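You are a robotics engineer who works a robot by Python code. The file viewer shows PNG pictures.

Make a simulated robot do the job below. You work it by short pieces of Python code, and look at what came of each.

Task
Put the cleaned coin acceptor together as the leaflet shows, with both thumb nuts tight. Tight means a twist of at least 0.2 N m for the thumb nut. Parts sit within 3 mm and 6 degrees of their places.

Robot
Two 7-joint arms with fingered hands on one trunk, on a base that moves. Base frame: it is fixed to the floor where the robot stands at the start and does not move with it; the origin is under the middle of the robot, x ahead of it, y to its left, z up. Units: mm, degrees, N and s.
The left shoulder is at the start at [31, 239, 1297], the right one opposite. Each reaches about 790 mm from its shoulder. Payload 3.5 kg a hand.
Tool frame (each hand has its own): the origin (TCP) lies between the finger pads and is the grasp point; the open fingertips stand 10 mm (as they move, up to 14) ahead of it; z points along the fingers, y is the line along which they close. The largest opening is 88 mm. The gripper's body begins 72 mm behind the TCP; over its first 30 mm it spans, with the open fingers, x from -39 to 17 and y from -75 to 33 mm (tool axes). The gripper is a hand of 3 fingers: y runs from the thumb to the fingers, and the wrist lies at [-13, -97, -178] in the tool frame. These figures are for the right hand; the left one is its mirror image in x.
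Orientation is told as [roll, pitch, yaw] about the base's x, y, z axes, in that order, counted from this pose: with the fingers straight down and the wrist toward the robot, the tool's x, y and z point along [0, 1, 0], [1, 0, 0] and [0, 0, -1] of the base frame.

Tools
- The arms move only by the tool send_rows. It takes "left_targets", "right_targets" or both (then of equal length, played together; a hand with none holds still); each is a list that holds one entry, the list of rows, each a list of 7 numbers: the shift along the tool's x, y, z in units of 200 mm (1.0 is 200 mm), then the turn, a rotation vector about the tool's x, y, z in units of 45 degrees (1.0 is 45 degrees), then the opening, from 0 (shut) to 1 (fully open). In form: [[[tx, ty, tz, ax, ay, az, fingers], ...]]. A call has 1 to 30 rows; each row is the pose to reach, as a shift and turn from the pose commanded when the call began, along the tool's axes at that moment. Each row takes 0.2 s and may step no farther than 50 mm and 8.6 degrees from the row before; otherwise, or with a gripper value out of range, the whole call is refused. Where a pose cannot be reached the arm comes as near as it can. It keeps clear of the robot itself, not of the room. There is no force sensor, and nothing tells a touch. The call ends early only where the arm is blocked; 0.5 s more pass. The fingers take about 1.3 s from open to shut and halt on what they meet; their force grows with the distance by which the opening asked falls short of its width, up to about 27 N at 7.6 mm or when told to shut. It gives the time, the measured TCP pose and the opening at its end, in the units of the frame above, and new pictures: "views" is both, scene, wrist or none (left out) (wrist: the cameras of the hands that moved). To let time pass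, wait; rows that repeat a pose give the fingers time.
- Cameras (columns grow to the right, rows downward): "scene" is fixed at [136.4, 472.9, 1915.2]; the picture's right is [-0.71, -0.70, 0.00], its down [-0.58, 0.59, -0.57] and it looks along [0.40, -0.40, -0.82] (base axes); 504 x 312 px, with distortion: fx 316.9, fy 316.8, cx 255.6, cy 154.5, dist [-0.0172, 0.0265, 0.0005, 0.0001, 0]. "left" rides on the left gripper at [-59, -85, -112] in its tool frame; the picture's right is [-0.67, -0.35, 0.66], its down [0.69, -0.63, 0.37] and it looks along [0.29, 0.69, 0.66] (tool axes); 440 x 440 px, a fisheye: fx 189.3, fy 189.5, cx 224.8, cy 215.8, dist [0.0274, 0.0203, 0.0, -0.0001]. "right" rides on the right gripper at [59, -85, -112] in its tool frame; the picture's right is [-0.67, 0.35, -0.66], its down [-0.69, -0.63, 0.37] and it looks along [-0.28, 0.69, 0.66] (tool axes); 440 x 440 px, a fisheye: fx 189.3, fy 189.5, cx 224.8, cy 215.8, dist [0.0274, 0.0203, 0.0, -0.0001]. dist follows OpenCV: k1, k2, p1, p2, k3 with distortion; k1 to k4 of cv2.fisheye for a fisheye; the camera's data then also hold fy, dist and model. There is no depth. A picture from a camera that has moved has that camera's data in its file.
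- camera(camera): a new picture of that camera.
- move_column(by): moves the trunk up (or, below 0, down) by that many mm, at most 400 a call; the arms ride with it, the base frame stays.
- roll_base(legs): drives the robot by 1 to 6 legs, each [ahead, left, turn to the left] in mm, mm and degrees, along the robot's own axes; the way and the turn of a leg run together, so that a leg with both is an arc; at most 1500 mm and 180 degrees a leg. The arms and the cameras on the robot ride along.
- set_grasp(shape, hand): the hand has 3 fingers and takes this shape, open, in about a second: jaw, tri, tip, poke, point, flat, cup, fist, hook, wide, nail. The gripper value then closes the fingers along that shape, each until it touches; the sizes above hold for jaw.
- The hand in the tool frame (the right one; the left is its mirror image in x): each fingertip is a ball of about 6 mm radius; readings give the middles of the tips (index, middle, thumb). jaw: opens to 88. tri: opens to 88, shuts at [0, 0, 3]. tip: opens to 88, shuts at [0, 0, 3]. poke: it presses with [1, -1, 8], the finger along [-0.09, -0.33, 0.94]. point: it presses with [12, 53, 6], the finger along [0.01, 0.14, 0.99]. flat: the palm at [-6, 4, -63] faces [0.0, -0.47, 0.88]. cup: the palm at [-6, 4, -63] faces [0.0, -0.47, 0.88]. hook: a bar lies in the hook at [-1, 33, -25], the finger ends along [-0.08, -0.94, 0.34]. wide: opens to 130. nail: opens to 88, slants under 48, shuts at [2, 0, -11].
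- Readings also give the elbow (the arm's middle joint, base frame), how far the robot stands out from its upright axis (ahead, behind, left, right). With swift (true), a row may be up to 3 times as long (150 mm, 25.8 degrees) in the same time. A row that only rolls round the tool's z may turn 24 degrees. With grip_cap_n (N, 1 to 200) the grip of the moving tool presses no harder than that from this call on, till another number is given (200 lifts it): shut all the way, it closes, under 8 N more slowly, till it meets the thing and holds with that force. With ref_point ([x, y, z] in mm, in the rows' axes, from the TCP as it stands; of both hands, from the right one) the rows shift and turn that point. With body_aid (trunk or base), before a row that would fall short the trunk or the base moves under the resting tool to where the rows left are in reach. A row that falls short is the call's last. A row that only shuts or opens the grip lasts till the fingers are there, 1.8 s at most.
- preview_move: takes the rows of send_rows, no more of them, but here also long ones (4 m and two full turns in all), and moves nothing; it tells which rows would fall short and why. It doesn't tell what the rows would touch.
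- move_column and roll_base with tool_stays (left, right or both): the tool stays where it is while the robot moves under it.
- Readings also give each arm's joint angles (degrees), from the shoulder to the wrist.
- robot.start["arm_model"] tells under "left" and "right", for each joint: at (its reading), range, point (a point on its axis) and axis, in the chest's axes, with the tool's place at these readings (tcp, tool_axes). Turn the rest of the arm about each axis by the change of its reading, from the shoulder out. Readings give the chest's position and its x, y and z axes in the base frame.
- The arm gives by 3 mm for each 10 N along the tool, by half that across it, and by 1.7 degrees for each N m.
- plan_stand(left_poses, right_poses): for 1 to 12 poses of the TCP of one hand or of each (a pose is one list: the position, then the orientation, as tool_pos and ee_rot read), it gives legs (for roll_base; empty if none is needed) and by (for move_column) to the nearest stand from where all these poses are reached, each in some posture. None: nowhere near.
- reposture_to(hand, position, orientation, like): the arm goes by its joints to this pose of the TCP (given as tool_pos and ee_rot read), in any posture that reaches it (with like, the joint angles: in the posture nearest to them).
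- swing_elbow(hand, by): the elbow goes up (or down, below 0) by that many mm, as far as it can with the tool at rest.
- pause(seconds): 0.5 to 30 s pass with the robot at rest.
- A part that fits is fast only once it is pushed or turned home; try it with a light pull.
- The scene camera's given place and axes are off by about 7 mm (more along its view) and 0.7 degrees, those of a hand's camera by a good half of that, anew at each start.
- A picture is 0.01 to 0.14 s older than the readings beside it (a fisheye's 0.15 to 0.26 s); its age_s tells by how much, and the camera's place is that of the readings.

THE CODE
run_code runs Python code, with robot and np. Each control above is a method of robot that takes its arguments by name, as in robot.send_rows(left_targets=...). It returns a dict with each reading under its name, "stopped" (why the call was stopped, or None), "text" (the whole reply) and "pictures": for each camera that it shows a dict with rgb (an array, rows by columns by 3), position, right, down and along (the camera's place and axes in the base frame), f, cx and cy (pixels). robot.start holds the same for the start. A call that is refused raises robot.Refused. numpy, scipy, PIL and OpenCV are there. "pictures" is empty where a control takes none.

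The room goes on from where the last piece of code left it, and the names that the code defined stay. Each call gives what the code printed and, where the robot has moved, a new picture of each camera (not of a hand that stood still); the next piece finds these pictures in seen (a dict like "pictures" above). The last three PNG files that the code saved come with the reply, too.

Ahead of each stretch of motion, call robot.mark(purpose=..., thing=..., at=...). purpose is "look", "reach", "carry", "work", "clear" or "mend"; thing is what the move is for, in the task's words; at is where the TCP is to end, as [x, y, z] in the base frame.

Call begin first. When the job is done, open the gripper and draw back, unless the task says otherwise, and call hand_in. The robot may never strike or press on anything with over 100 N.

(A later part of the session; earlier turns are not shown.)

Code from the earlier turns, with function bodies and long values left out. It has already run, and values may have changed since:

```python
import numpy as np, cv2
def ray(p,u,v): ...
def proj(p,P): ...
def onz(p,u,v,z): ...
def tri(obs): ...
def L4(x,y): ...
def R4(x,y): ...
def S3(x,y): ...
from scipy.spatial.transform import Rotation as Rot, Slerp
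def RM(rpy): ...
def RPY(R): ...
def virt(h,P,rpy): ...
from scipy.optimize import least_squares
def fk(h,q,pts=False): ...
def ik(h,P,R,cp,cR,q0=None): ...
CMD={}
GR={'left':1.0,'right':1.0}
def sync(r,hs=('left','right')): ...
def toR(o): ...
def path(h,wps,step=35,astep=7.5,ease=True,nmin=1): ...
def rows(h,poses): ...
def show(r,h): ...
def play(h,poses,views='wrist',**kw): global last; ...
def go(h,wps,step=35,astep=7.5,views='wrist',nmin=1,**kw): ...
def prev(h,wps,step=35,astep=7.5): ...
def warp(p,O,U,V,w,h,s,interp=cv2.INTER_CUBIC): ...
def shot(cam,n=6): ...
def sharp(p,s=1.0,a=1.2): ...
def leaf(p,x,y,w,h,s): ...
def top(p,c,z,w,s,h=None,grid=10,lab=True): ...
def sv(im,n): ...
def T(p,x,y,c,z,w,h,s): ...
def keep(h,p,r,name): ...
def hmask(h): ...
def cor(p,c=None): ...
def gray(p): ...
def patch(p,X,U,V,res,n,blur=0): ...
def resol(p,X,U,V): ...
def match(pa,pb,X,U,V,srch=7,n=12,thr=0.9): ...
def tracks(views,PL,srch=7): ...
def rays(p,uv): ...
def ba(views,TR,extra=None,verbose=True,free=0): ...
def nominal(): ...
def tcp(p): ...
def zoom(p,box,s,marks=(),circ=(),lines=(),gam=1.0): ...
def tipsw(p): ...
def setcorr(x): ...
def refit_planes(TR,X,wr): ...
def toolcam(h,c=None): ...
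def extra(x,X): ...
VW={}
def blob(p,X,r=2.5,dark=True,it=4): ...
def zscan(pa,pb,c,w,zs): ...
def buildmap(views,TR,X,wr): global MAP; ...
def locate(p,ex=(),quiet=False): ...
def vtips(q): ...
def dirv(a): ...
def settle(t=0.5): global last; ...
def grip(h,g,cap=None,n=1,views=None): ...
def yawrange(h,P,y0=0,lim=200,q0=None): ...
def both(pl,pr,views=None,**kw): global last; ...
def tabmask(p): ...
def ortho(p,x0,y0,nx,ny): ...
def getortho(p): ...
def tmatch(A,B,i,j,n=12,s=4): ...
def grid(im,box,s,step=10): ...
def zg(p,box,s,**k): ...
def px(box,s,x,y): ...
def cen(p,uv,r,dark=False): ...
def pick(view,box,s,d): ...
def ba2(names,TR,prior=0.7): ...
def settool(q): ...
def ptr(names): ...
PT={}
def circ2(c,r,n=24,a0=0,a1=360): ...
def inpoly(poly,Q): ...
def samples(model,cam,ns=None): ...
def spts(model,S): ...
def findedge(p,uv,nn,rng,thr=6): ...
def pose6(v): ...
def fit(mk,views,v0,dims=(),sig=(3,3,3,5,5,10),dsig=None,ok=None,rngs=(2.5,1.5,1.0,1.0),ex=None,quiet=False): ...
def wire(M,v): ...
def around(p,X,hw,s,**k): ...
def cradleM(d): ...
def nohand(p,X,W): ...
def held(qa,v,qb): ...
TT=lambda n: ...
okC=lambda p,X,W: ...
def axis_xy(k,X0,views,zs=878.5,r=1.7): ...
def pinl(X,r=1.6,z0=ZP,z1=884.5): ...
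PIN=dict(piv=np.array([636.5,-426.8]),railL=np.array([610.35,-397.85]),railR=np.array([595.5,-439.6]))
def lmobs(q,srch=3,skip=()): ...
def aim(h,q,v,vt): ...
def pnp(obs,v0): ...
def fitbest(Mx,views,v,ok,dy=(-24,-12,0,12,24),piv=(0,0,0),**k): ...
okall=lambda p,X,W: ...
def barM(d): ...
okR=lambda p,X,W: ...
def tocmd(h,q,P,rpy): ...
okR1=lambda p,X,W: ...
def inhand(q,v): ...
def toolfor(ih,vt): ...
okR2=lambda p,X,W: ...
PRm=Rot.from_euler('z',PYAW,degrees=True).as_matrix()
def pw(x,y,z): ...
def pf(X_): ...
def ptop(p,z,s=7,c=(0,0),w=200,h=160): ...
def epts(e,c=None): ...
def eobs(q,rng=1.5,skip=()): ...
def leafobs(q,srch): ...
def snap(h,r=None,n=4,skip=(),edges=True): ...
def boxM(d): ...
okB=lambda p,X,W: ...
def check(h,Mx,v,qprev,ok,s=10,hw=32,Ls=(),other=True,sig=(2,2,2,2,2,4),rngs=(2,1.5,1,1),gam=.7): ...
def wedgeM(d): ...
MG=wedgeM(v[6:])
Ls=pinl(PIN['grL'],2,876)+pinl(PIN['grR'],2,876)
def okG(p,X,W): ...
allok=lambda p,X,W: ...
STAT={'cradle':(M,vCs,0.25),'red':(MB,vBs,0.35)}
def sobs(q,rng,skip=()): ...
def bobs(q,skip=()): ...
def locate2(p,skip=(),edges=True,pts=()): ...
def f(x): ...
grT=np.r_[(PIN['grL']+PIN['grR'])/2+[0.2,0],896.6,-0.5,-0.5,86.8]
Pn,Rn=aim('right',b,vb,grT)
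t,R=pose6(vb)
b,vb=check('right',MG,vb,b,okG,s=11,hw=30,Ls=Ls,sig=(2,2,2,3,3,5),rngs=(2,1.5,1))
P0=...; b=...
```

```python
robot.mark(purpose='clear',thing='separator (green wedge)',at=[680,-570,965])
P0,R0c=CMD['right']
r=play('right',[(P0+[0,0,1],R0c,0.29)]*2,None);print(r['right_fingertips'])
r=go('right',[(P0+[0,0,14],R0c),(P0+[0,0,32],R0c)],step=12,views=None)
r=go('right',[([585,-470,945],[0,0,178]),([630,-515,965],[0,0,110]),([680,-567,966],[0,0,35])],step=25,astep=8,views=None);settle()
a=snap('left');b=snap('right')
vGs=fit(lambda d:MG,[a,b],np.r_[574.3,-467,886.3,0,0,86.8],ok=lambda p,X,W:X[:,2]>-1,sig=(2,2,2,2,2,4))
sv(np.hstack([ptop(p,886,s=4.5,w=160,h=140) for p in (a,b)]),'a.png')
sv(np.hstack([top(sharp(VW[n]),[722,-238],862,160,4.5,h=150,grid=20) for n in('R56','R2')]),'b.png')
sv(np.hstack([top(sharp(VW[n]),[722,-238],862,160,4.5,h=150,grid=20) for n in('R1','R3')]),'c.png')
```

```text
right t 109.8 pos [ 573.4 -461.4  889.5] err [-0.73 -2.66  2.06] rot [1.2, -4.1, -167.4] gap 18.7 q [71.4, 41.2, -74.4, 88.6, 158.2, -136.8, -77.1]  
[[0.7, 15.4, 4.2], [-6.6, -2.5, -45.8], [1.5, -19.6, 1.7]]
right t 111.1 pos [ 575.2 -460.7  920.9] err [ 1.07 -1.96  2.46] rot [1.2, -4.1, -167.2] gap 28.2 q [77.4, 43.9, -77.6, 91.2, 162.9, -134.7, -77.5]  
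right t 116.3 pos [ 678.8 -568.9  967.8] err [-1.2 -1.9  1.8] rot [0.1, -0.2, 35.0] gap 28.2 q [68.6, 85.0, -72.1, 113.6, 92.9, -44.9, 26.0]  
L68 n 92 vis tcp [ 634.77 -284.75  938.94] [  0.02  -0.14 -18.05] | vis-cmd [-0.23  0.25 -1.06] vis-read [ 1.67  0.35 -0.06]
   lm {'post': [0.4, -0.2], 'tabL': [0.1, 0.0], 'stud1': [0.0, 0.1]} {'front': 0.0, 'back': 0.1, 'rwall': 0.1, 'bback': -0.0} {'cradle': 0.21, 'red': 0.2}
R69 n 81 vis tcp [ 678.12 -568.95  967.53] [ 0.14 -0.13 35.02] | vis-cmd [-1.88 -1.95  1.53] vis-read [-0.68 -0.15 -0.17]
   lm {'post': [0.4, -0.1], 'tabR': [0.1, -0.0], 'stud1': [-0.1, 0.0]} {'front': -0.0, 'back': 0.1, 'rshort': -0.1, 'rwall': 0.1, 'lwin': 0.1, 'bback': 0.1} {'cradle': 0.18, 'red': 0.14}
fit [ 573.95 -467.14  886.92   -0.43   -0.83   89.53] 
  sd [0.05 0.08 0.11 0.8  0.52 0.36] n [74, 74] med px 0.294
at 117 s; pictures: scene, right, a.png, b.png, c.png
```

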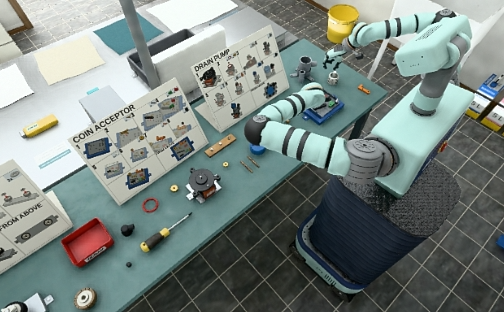

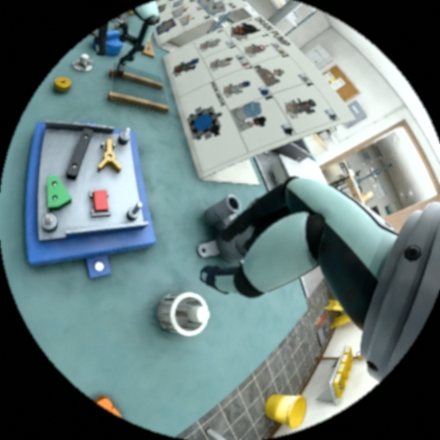

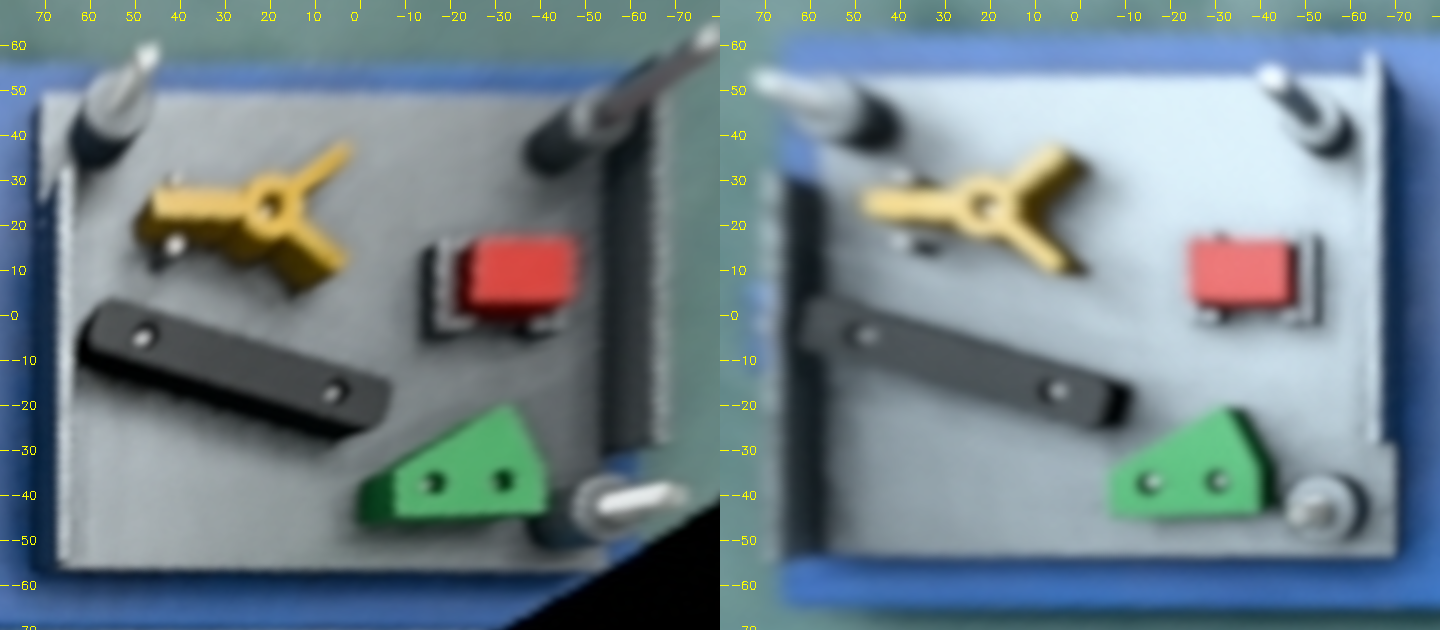

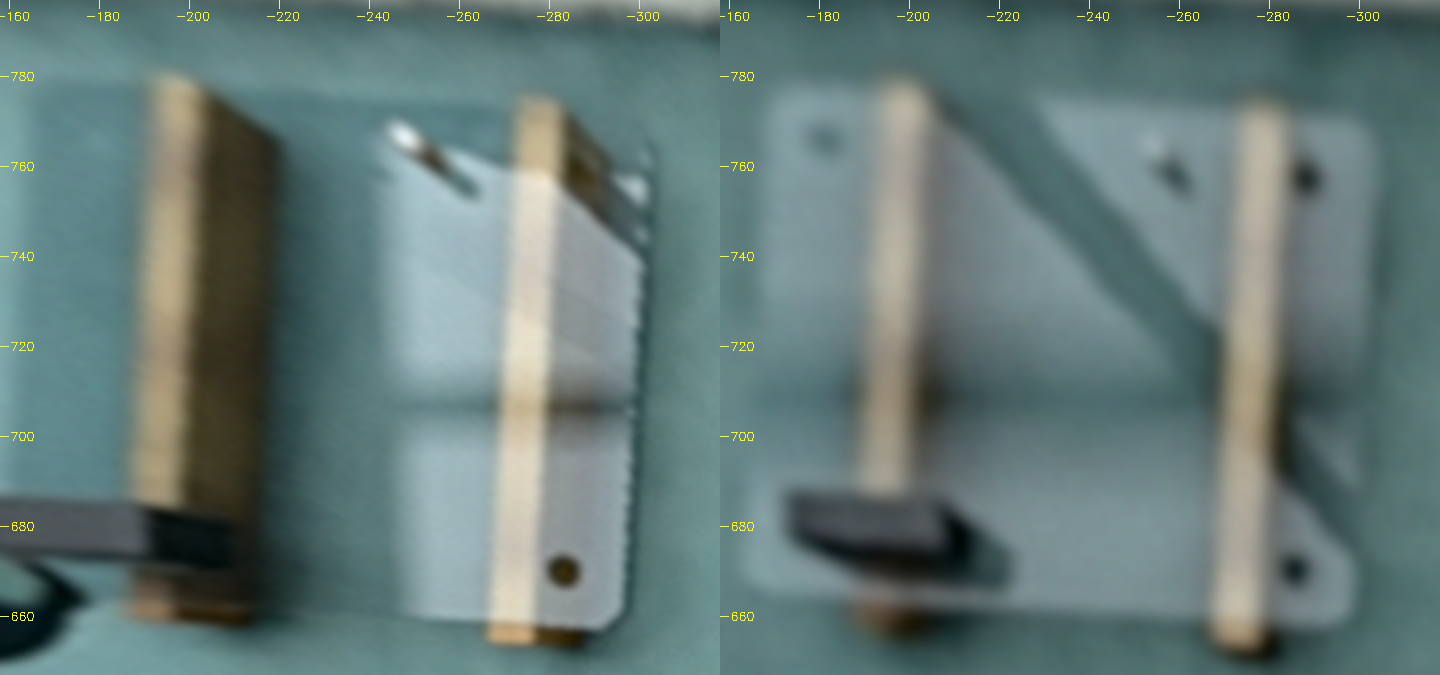

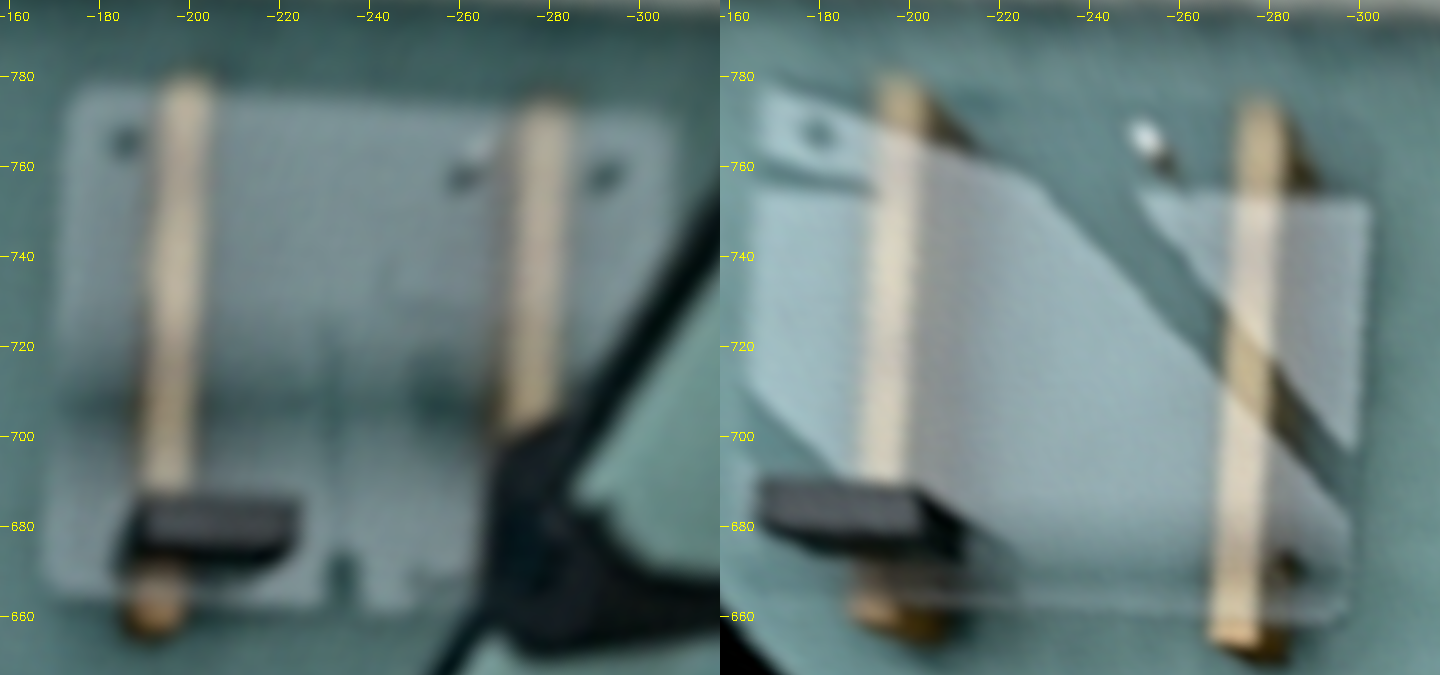

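```python
STAT['green']=(MG,vGs,0.35)
robot.mark(purpose='reach',thing='clear cover',at=[718,-233,858])
r=robot.set_grasp(shape='wide',hand='left');last=r;GR['left']=1.0;print(r['left_fingertips'],r['left_finger_gap'])
r=go('left',[([700,-245,930],[0,0,-6],0.93),([717,-233,900],[0,0,-3],0.9)],step=20,views=None);settle();print(last['left_fingertips'],last['left_finger_gap'])
a=snap('left');b=snap('right')
sv(top(sharp(a),[718,-238],865,170,7,h=150,grid=10),'a.png')
sv(np.hstack([around(q,[718,-233,895],w,s,gam=.7,circ=[(t,6) for t in vtips(a)]) for q,w,s in((a,120,3),(b,60,6))]),'b.png')
```

```text
[[-5.3, 67.1, -10.2], [9.7, 65.2, -7.5], [1.2, -67.4, -10.0]] 125.4
left t 119.6 pos [ 715.6 -233.9  898.6] err [-1.4 -0.9 -1.4] rot [-0.2, -0.1, -3.3] gap 119.3 q [79.7, 42.6, -84.1, 102.3, 64.4, -81.0, 109.5]  
[[-5.0, 63.1, -7.0], [9.5, 63.6, -5.2], [-0.1, -64.0, -7.3]] 119.1
L70 n 124 vis tcp [ 716.82 -233.14  898.68] [-0.18 -0.1  -3.36] | vis-cmd [-0.18 -0.14 -1.32] vis-read [1.02 0.86 0.48]
   lm {} {'bback': -0.1} {}
R71 n 81 vis tcp [ 678.2  -568.92  967.52] [ 0.14 -0.12 35.02] | vis-cmd [-1.8  -1.92  1.52] vis-read [-0.6  -0.22 -0.28]
   lm {'post': [0.3, 0.0], 'tabR': [0.1, -0.1], 'stud1': [0.1, 0.0]} {'front': -0.1, 'back': 0.1, 'rshort': -0.1, 'rwall': 0.0, 'lwin': 0.1, 'bback': 0.0} {'cradle': 0.2, 'red': 0.12, 'green': 0.29}
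at 120 s; pictures: scene, left, a.png, b.png
```

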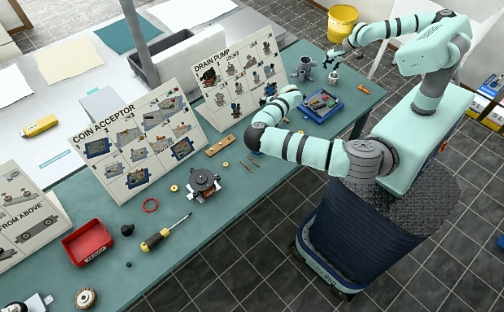

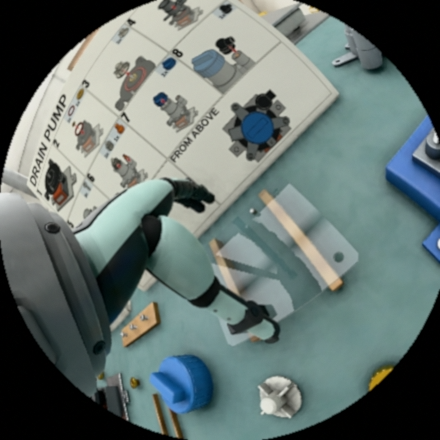

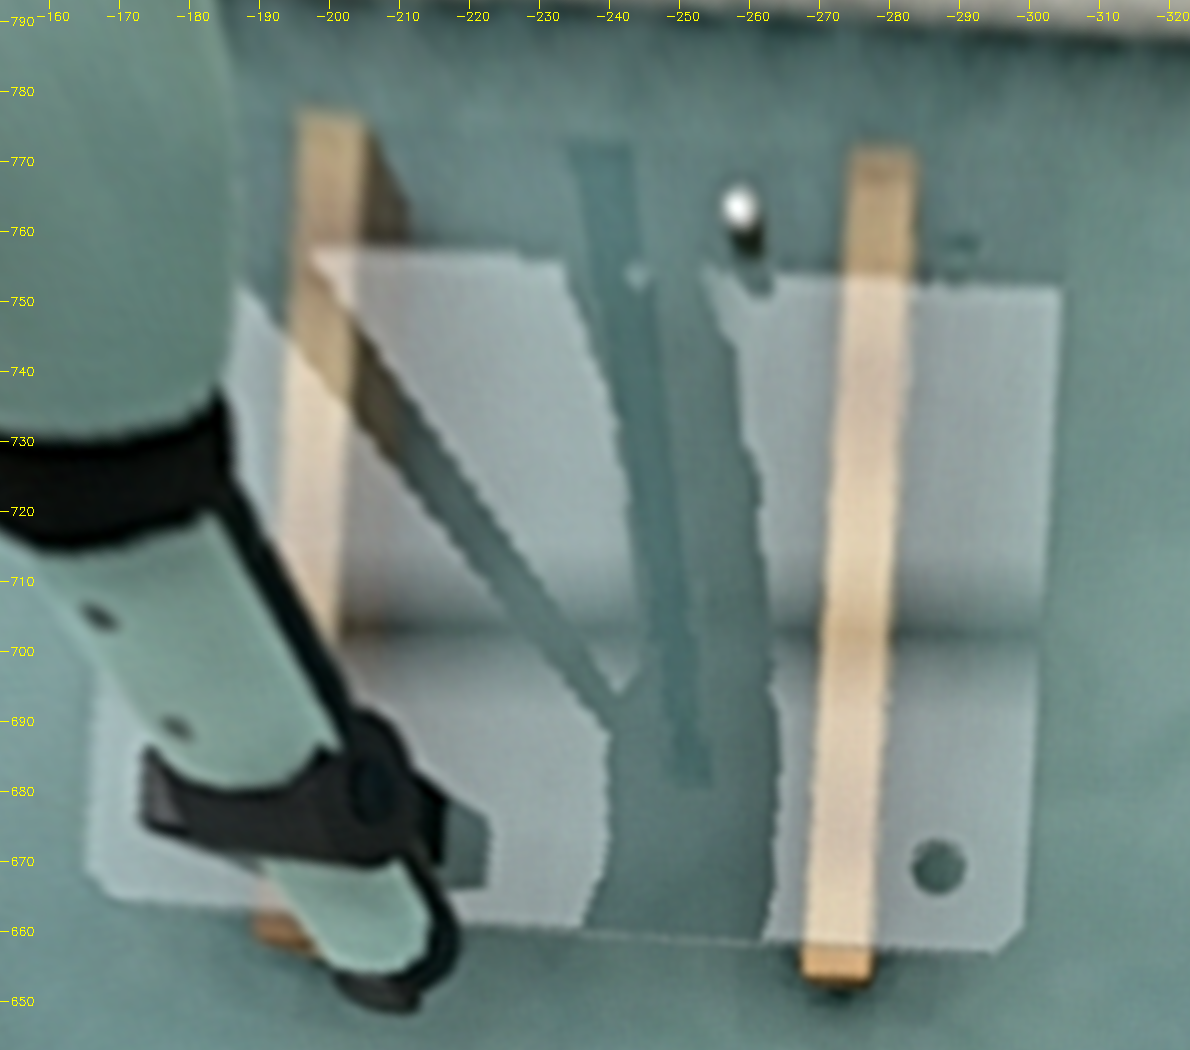

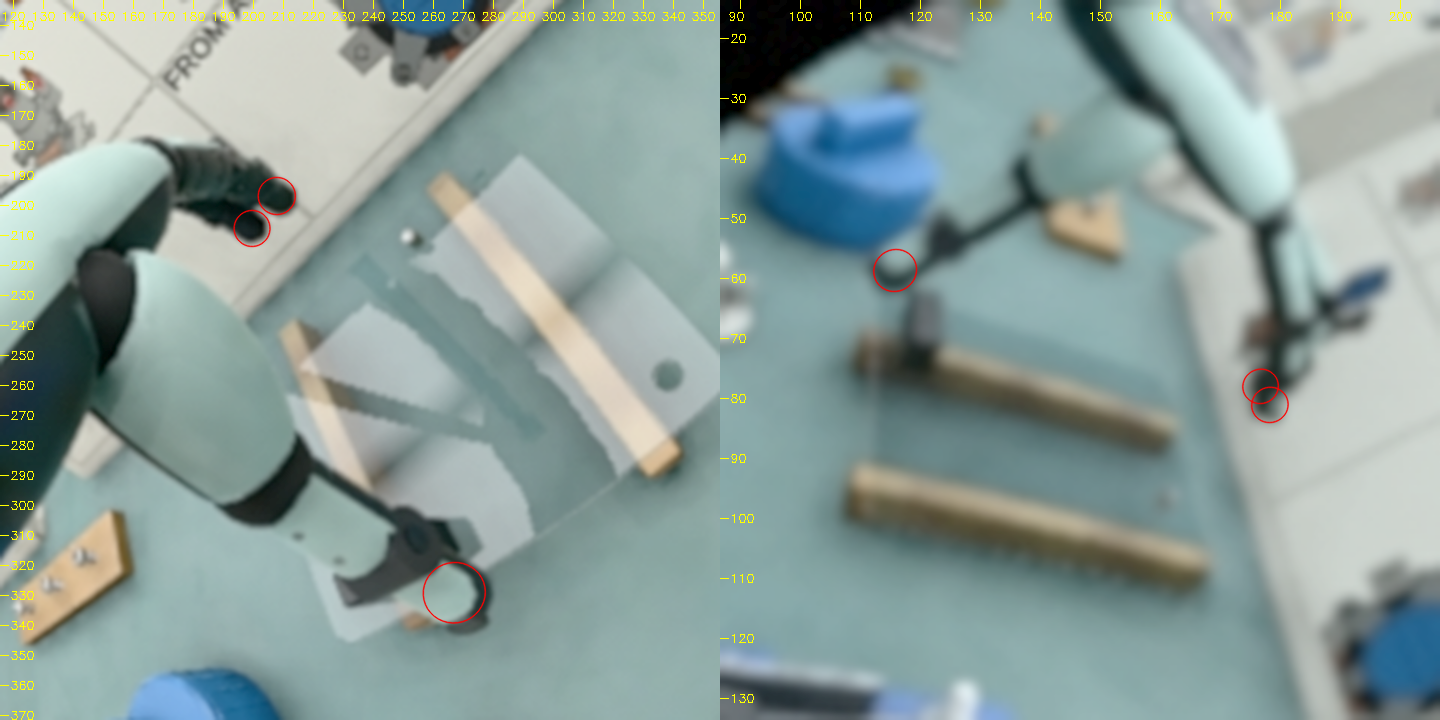

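```python
def TV(n,x,y,c=(722,-238),z=862,w=160,h=150,s=4.5): return T(VW[n],x,y,c,z,w,h,s)
def rb(o,r,dark): 
    p,u,v=o;uv=cen(p,(u,v),r,dark);return (p,*uv)
L70=lambda x,y:TV('L70',x,y,(718,-238),865,170,150,7)
h2,e=tri([rb(L70(938,866),4.5,True),rb(TV('R56',564,571),3.2,True),rb(TV('R2',1295-720,570),1.8,True)]);print('stud2 hole',h2,e)
h1,e=tri([rb(TV('R3',818-720,132),1.5,True),rb(TV('R2',824-720,140),1.3,True),rb(TV('R1',125,143),1.5,True)]);print('stud1 hole',h1,e)
hp,e=tri([rb(TV('R2',1305-720,178),1.4,True),rb(TV('R1',606,177),1.4,True)]);print('post hole',hp,e)
pn,e=tri([rb(L70(739,205),2.2,False),rb(TV('R56',403,135),1.8,False),rb(TV('R3',1143-720,135),1.4,False)]);print('pin top',pn,e)
for n in('R3','R2','R1'): print(n,onz(*rb(TV(n,*dict(R3=(98,132),R2=(104,140),R1=(125,143))[n]),1.4,True),h2[2]))
for n in('R2','R1'): print(n,onz(*rb(TV(n,*dict(R2=(585,178),R1=(606,177))[n]),1.4,True),h2[2]))
v=fit(boxM,[VW[n] for n in('R56','R2','R1','R3','L54','R58')],[677,-198,879,0,0,87],dims=[14,16,4.5],sig=(3,3,3,.01,.01,2),dsig=[2,2,1],rngs=(3,2,1.5,1,1),ok=lambda p,X,W:(X[:,2]>-1)&(np.hypot(*(proj(p,W)-220).T)<212))
MH=boxM(v[6:]);vH=v[:6]
sv(np.hstack([around(VW[n],v[:3]-[0,0,6],18,10,lines=wire(MH,v),gam=.7) for n in('R56','R2','L54','R58')]),'b.png')
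print(PT['stud1']-PT['stud2'],PT['post']-PT['stud2'])
```

```text
stud2 hole [ 669.01 -286.84  865.56] [array([-0.2, -0.4]), array([-0.3,  0.1]), array([-0.1, -0. ])]
stud1 hole [ 762.37 -185.18  866.85] [array([-0.2,  0.1]), array([-0.,  0.]), array([ 0.1, -0.1])]
post hole [ 754.8  -289.87  865.96] [array([ 0., -0.]), array([-0.,  0.])]
pin top [ 757.2  -259.73  872.03] [array([-0., -0.]), array([-0.,  0.]), array([-0., -0.])]
R3 [ 763.98 -183.71  865.56]
R2 [ 763.32 -184.28  865.56]
R1 [ 762.7  -185.43  865.56]
R2 [ 754.94 -289.74  865.56]
R1 [ 755.16 -290.14  865.56]
fit [ 675.73 -199.94  878.25   -0.      0.     86.89   14.     17.17    5.05] 
  sd [0.09 0.2  0.16 0.01 0.01 0.28 2.   0.14 0.05] n [48, 45, 48, 40, 46, 7] med px 0.156
[ 94.78 103.14  -0.17] [86.86 -2.96  7.42]
at 120 s; pictures: b.png
```

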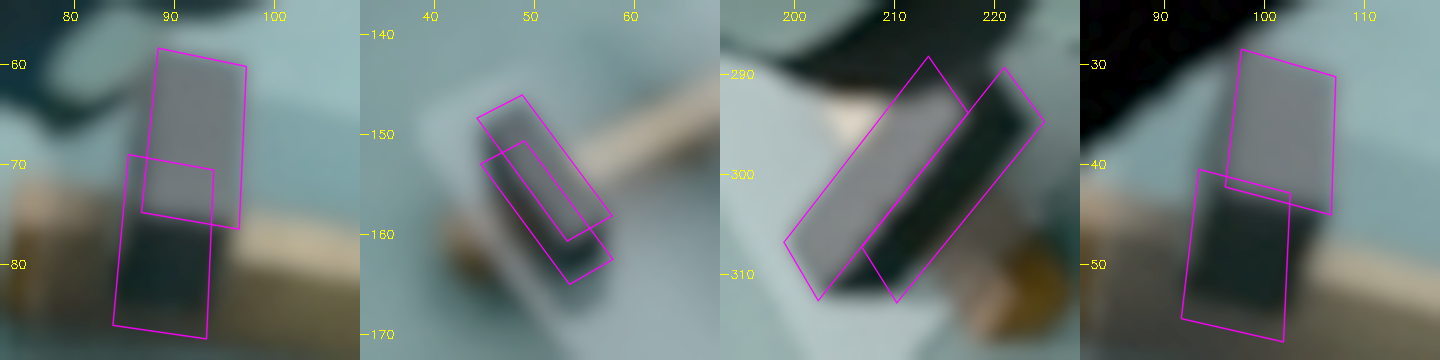

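```python
robot.mark(purpose='reach',thing='clear cover (its tab)',at=[675.4,-204.5,877.3])
r=robot.set_grasp(shape='tri',hand='left');last=r;GR['left']=1.0
Pn,Rn=tocmd('left',a,[675.4,-204.5,877.3],[0,0,-3.2])
r=go('left',[(Pn+[0,0,22],Rn,0.3)],step=10,views=None)
r=go('left',[(Pn,Rn,0.27)],step=8,views=None)
r=grip('left',0.0,cap=20);r=settle(1.0);show(r,'left');print(r['left_fingertips'])
a=snap('left');b=snap('right');aG=a
sv(top(sharp(a),[718,-238],865.7,170,7,h=150,grid=10),'a.png')
sv(np.hstack([around(q,[676,-205,875],w,s,gam=.7,circ=[(t,6) for t in vtips(a)],lines=wire(MH,vH)) for q,w,s in((a,45,8),(b,30,12))]),'b.png')
```

```text
left t 123.0 pos [ 674.4 -203.5  900.1] err [-1.18  0.86 -0.52] rot [0.1, 0.3, -2.8] gap 29.0 q [77.5, 49.5, -84.8, 114.2, 63.2, -85.5, 115.6]  
left t 124.2 pos [ 675.9 -204.1  879.2] err [0.32 0.26 0.58] rot [0.1, 0.3, -2.8] gap 25.1 q [75.0, 47.8, -85.5, 112.0, 59.7, -84.0, 115.5]  
left t 125.7 pos [ 675.9 -204.1  879.5] err [0.32 0.26 0.88] rot [0.1, 0.3, -2.8] gap 7.3 q [75.0, 47.9, -85.5, 112.1, 59.6, -84.1, 115.5]  
   tips [[-8.0, 8.1, 3.6], [7.1, 9.1, 2.3], [0.0, -9.7, 1.7]]
left t 126.7 pos [ 675.9 -204.1  879.5] err [0.32 0.26 0.88] rot [0.1, 0.3, -2.7] gap 7.4 q [75.0, 47.9, -85.5, 112.1, 59.7, -84.1, 115.6]  
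[[-8.0, 8.1, 3.6], [6.6, 8.6, 2.4], [0.0, -9.7, 1.7]]
L72 n 138 vis tcp [ 675.71 -204.18  877.55] [ 0.15  0.19 -2.82] | vis-cmd [ 0.13  0.18 -1.07] vis-read [-0.19 -0.08 -1.95]
   lm {'tabL': [-0.4, -0.2]} {'bback': 0.0} {}
R73 n 81 vis tcp [ 678.13 -568.74  967.68] [ 0.13 -0.11 35.03] | vis-cmd [-1.87 -1.74  1.68] vis-read [-0.67 -0.14 -0.12]
   lm {'post': [0.2, 0.1], 'tabR': [0.1, -0.1], 'stud1': [0.1, 0.0]} {'front': -0.1, 'back': 0.1, 'rshort': -0.0, 'rwall': 0.0, 'lwin': 0.1, 'bback': 0.0} {'cradle': 0.17, 'red': 0.2, 'green': 0.26}
at 127 s; pictures: scene, left, a.png, b.png
```

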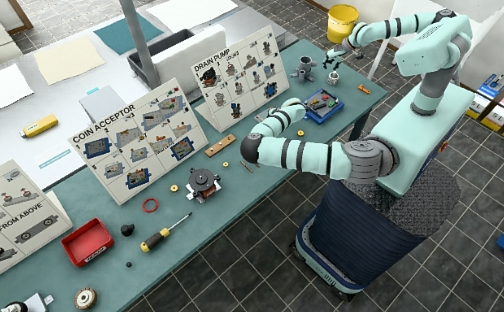

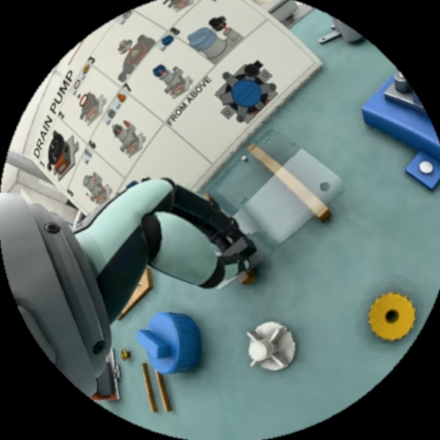

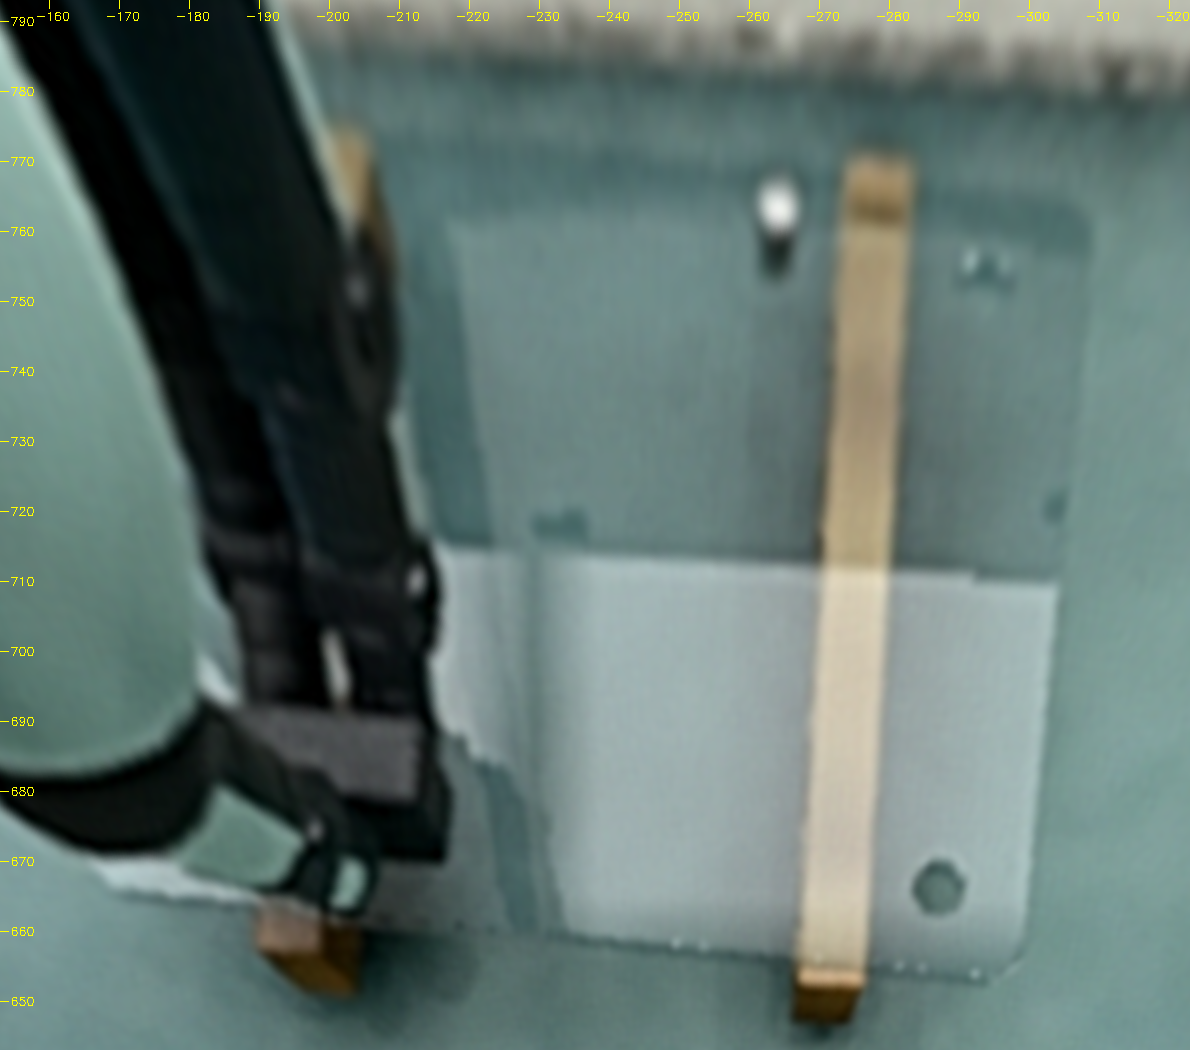

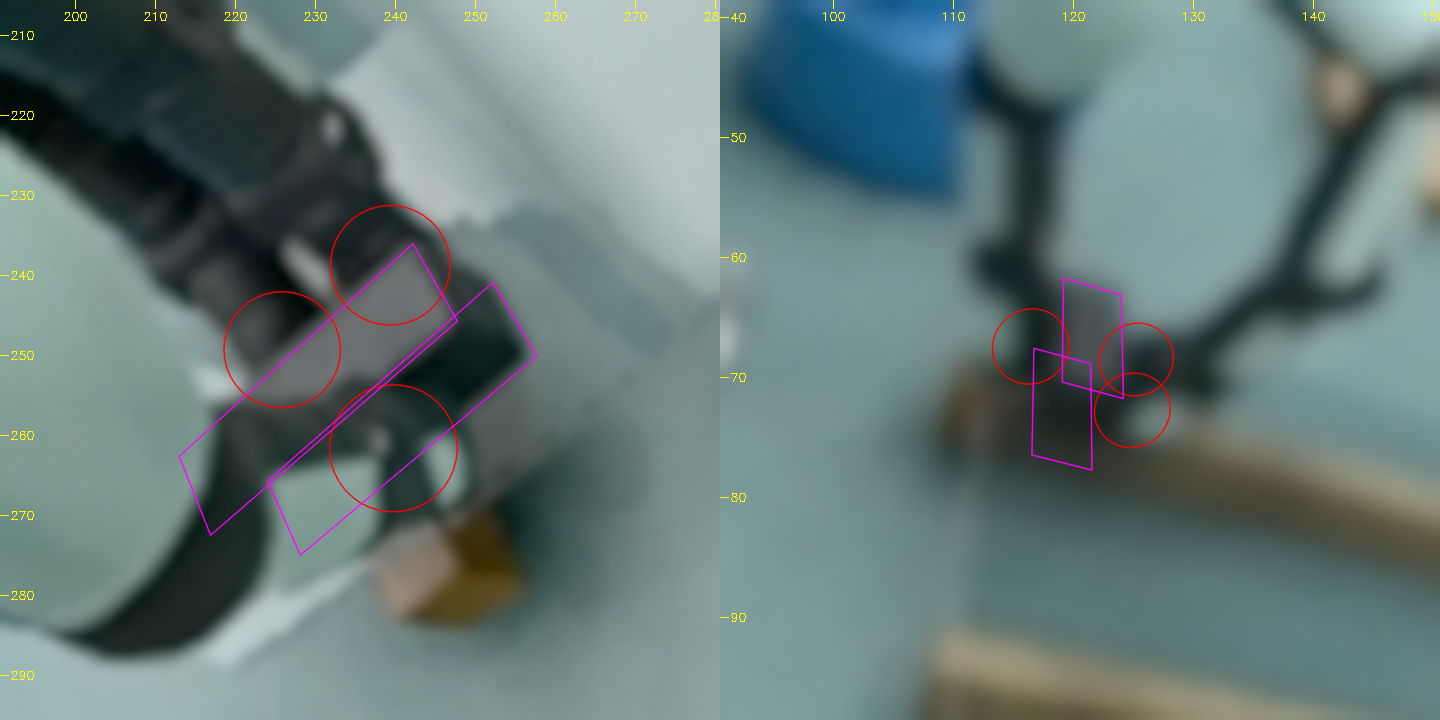

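```python
ZC=865.7;CO=np.array([714.9,-235.4,ZC])
cf=lambda X_:PRm.T@(np.array(X_,float)-CO)
CV=dict(h2=cf([*h2[:2],ZC]),h1=cf([763.3,-184.3,ZC]),hp=cf([755.1,-289.9,ZC]),pin=cf(pn),handle=cf(vH[:3]));print(CV)
def covlines(v):
    t,R=pose6(v);L=[np.array([[57,67,0],[57,0,0],[57,-67,0],[0,-67,0],[-55,-67,0],[-55,0,0],[-55,67,0],[0,67,0],[57,67,0.]])]
    L[0]=np.vstack([np.linspace(p_,q_,8) for p_,q_ in zip(L[0][:-1],L[0][1:])])
    for k in('h1','h2','hp'): L.append(np.c_[circ2(CV[k][:2],3.7,17,0,359.9),np.zeros(17)])
    for z in(0,6.3): L.append(np.c_[circ2(CV['pin'][:2],2,17,0,359.9),np.full(17,z)])
    L+=wire(boxM([12.55,17.1,5.05]),np.r_[CV['handle'],0,0,90])
    return [l@R.T+t for l in L]
def covfit(obs,v0,views=(),sig=(3,3,3,10,10,5),rngs=(2,1.2)):
    """obs: (view,key,uv); views: for the tab's edges"""
    v=np.array(v0,float);Mh=boxM([12.55,17.1,5.05]);Rh=Rot.from_euler('z',90,degrees=True).as_matrix()
    for rng in (None,)+(tuple(rngs) if views else ()):
        eo=[]
        if rng:
            t,R=pose6(v)
            for p in views:
                S=samples(Mh,Rh.T@(R.T@(p['position']-t)-CV['handle']));X_,T_=spts(Mh,S);m=(X_[:,0]<-13)|((X_[:,2]>-1)&(X_[:,1]<0)&(X_[:,0]<2)) if p['hand']=='left' else (X_[:,2]>-1)
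                X_=X_[m]@Rh.T+CV['handle'];T_=T_[m]@Rh.T;uv=proj(p,X_@R.T+t);tt=proj(p,(X_+.1*T_)@R.T+t)-uv;nn=np.c_[tt[:,1],-tt[:,0]];nn/=np.linalg.norm(nn,axis=1)[:,None]
                off,w=findedge(p,uv,nn,rng);eo.append((p,X_,uv+nn*off[:,None],nn,w))
        def f(v):
            t,R=pose6(v)
            return np.concatenate([(proj(p,R@(CV[k] if isinstance(k,str) else np.array(k,float))+t)-u)/.2 for p,k,u in obs]+[((proj(p,X_@R.T+t)-u)*nn).sum(1)*w/.6 for p,X_,u,nn,w in eo]+[(v-v0)/np.array(sig)])
        s=least_squares(f,v,loss='soft_l1');v=s.x
    print('cover',v,'sd',np.sqrt(np.diag(np.linalg.inv(s.jac.T@s.jac))),'res',(s.fun[:2*len(obs)]*.2).round(1));return v
vcG=covfit([(a,'h2',cen(a,(324.5,186.5),4,True)),(a,'pin',cen(a,(245,158),2))],np.r_[CO,0,0,-5.4],[a],sig=(3,3,.1,.2,.2,3))
robot.mark(purpose='carry',thing='clear cover',at=[573,-414,903])
r=go('left',[(CMD['left'][0]+[0,0,20],None)],step=6,views=None);settle(0.8);print(last['left_fingertips'])
a=snap('left');b=snap('right');vp=held(TT(aG['name']),vcG,TT(a['name']))
sv(zg(a,(190,100,370,300),6,lines=covlines(vp)),'a.png')
sv(zg(b,(85,30,205,130),9,lines=covlines(vp)),'b.png')
```

```text
{'h2': array([-42.95, -53.92,   0.  ]), 'h1': array([45.47, 53.72,  0.  ]), 'hp': array([ 43.18, -52.17,   0.  ]), 'pin': array([ 43.59, -21.93,   6.33]), 'handle': array([-41.09,  33.22,  12.55])}
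cover [ 714.15 -237.41  865.68   -0.03    0.15   -5.81] sd [0.18 0.15 0.1  0.19 0.21 0.17] res [ 0.1  0.  -0.3 -0.1]
left t 128.2 pos [ 675.2 -204.9  897. ] err [-0.38 -0.54 -1.62] rot [0.1, 0.3, -2.8] gap 7.3 q [76.9, 49.1, -84.4, 113.8, 62.9, -85.7, 115.5]  
[[-8.0, 8.1, 3.6], [6.6, 8.6, 2.4], [-0.7, -10.4, 2.1]]
L74 n 133 vis tcp [ 676.01 -204.22  896.16] [ 0.16  0.23 -2.87] | vis-cmd [ 0.43  0.14 -2.46] vis-read [0.61 0.08 0.96]
   lm {'tabL': [-0.3, -0.1]} {'bback': 0.0} {}
R75 n 81 vis tcp [ 678.14 -568.71  967.6 ] [ 0.14 -0.12 35.02] | vis-cmd [-1.86 -1.71  1.6 ] vis-read [-0.66 -0.11 -0.2 ]
   lm {'post': [0.2, 0.1], 'tabR': [0.1, -0.1], 'stud1': [0.1, -0.0]} {'front': -0.1, 'back': 0.0, 'rshort': -0.1, 'rwall': 0.0, 'lwin': 0.1, 'bback': 0.0} {'cradle': 0.18, 'red': 0.14, 'green': 0.3}
at 129 s; pictures: scene, left, a.png, b.png
```

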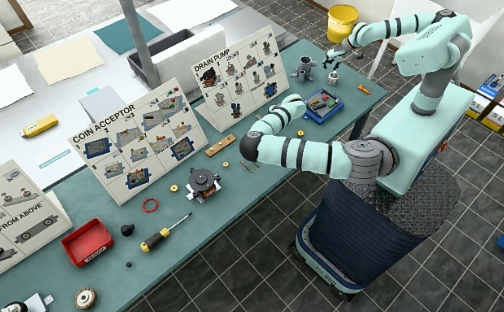

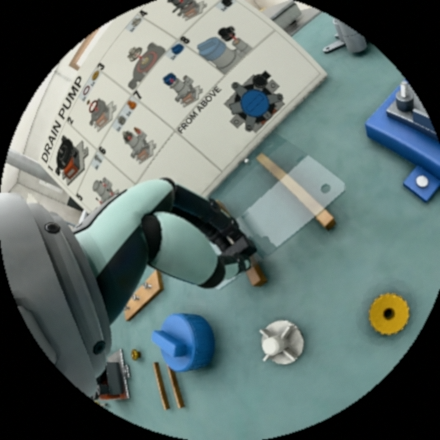

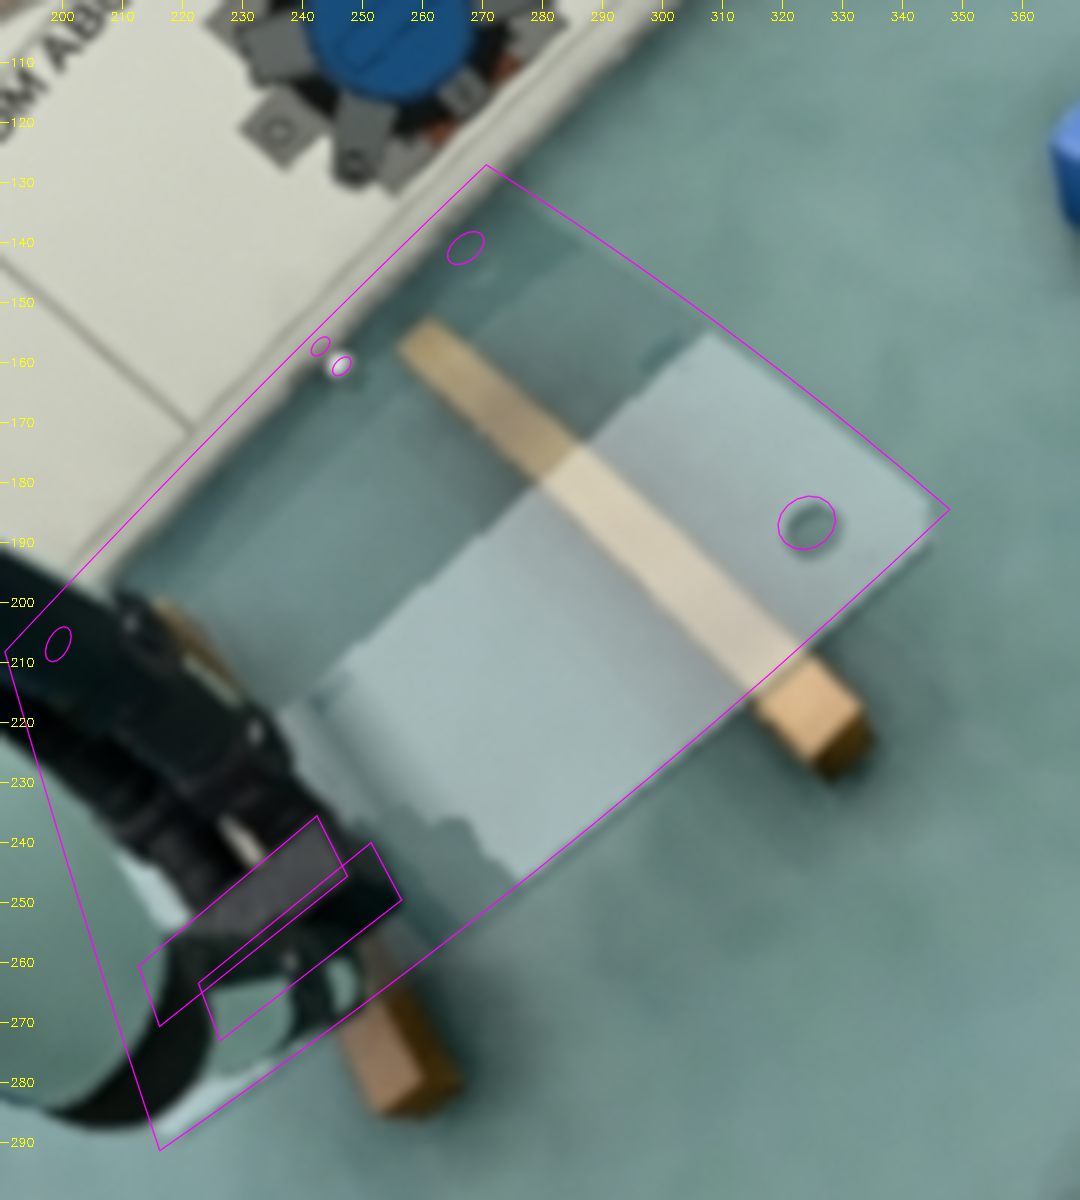

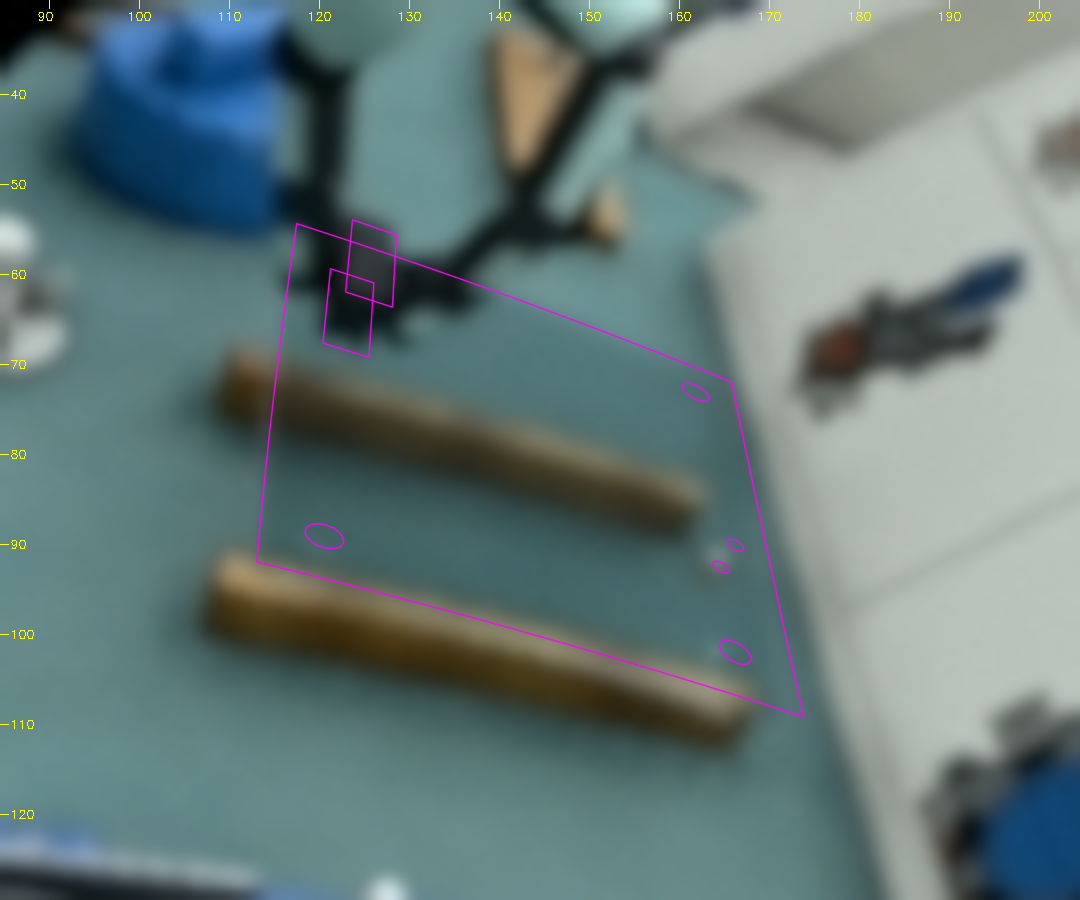

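```python
vc=covfit([(a,'h2',cen(a,(325.3,188.3),4,True)),(a,'pin',cen(a,(246,160.3),2)),(b,'pin',(164,91.3))],vp,[a],sig=(1,1,1,5,5,2))
covT=np.array([612.5,-445.5,891,0,0,-3.2])
Pt,Rt=toolfor(inhand(a,vc),covT+[0,0,31,0,0,0]);Pt=Pt-[-0.5,-0.3,-2.0];print(Pt,RPY(Rt))
wp=[([672,-210,935],Rt),([640,-280,948],Rt),(Pt+[4,10,12],Rt),(Pt,Rt)]
rr=prev('left',wp,step=16)
if 'every row' in rr['text']:
    r=go('left',wp,step=16,astep=2,views=None);settle(0.8);print(last['left_fingertips'])
    a0=a;a=snap('left');b=snap('right');vp=held(TT(a0['name']),vc,TT(a['name']));print(vp)
    sv(zg(a,(190,100,380,330),6,lines=covlines(vp)),'a.png')
    sv(zg(b,(20,80,180,250),7,lines=covlines(vp)),'b.png')
```

```text
cover [ 712.94 -237.02  882.81    0.7     3.58   -6.01] sd [0.46 0.15 0.46 0.57 0.34 0.28] res [ 0.1 -0.  -0.1  0.   0.5  0.2]
[ 573.76 -414.07  934.47] [-0.73 -3.31 -0.02]
every row is in reach
left fingertips at the last pose, as now bent (base frame): [[582.0, -422.0, 931.0], [583.0, -408.0, 931.0], [564.0, -415.0, 931.0]]
left t 133.0 pos [ 572.6 -412.5  934. ] err [-1.16  1.57 -0.47] rot [-0.8, -3.4, -0.2] gap 6.9 q [91.5, 11.0, -86.6, 104.7, 82.6, -116.7, 154.1]  
[[-8.1, 8.4, 2.8], [6.6, 8.6, 2.4], [-0.7, -10.4, 2.1]]
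L76 n 67 vis tcp [ 572.7  -414.05  933.29] [-0.8  -3.33 -0.09] | vis-cmd [-1.06  0.03 -1.17] vis-read [-0.3  -1.15 -0.81]
   lm {'post': [0.3, -0.3], 'tabR': [0.0, 0.1], 'stud2': [0.2, 0.4]} {'front': -0.0, 'back': -0.1, 'rshort': -0.0, 'rwall': -0.0, 'bback': -0.0} {'cradle': 0.11, 'red': 0.27, 'green': 0.31}
R77 n 81 vis tcp [ 678.06 -569.09  967.33] [ 0.12 -0.17 35.01] | vis-cmd [-1.94 -2.09  1.33] vis-read [-0.74 -0.19 -0.37]
   lm {'post': [0.6, -0.1], 'tabR': [0.1, -0.0], 'stud1': [0.2, 0.1]} {'front': 0.0, 'back': 0.0, 'rshort': -0.1, 'rwall': 0.1, 'lwin': -0.1, 'bback': 0.0} {'cradle': 0.18, 'red': 0.17, 'green': 0.32}
[ 611.9  -445.24  922.88   -0.07   -0.03   -3.28]
at 134 s; pictures: scene, left, a.png, b.png
```

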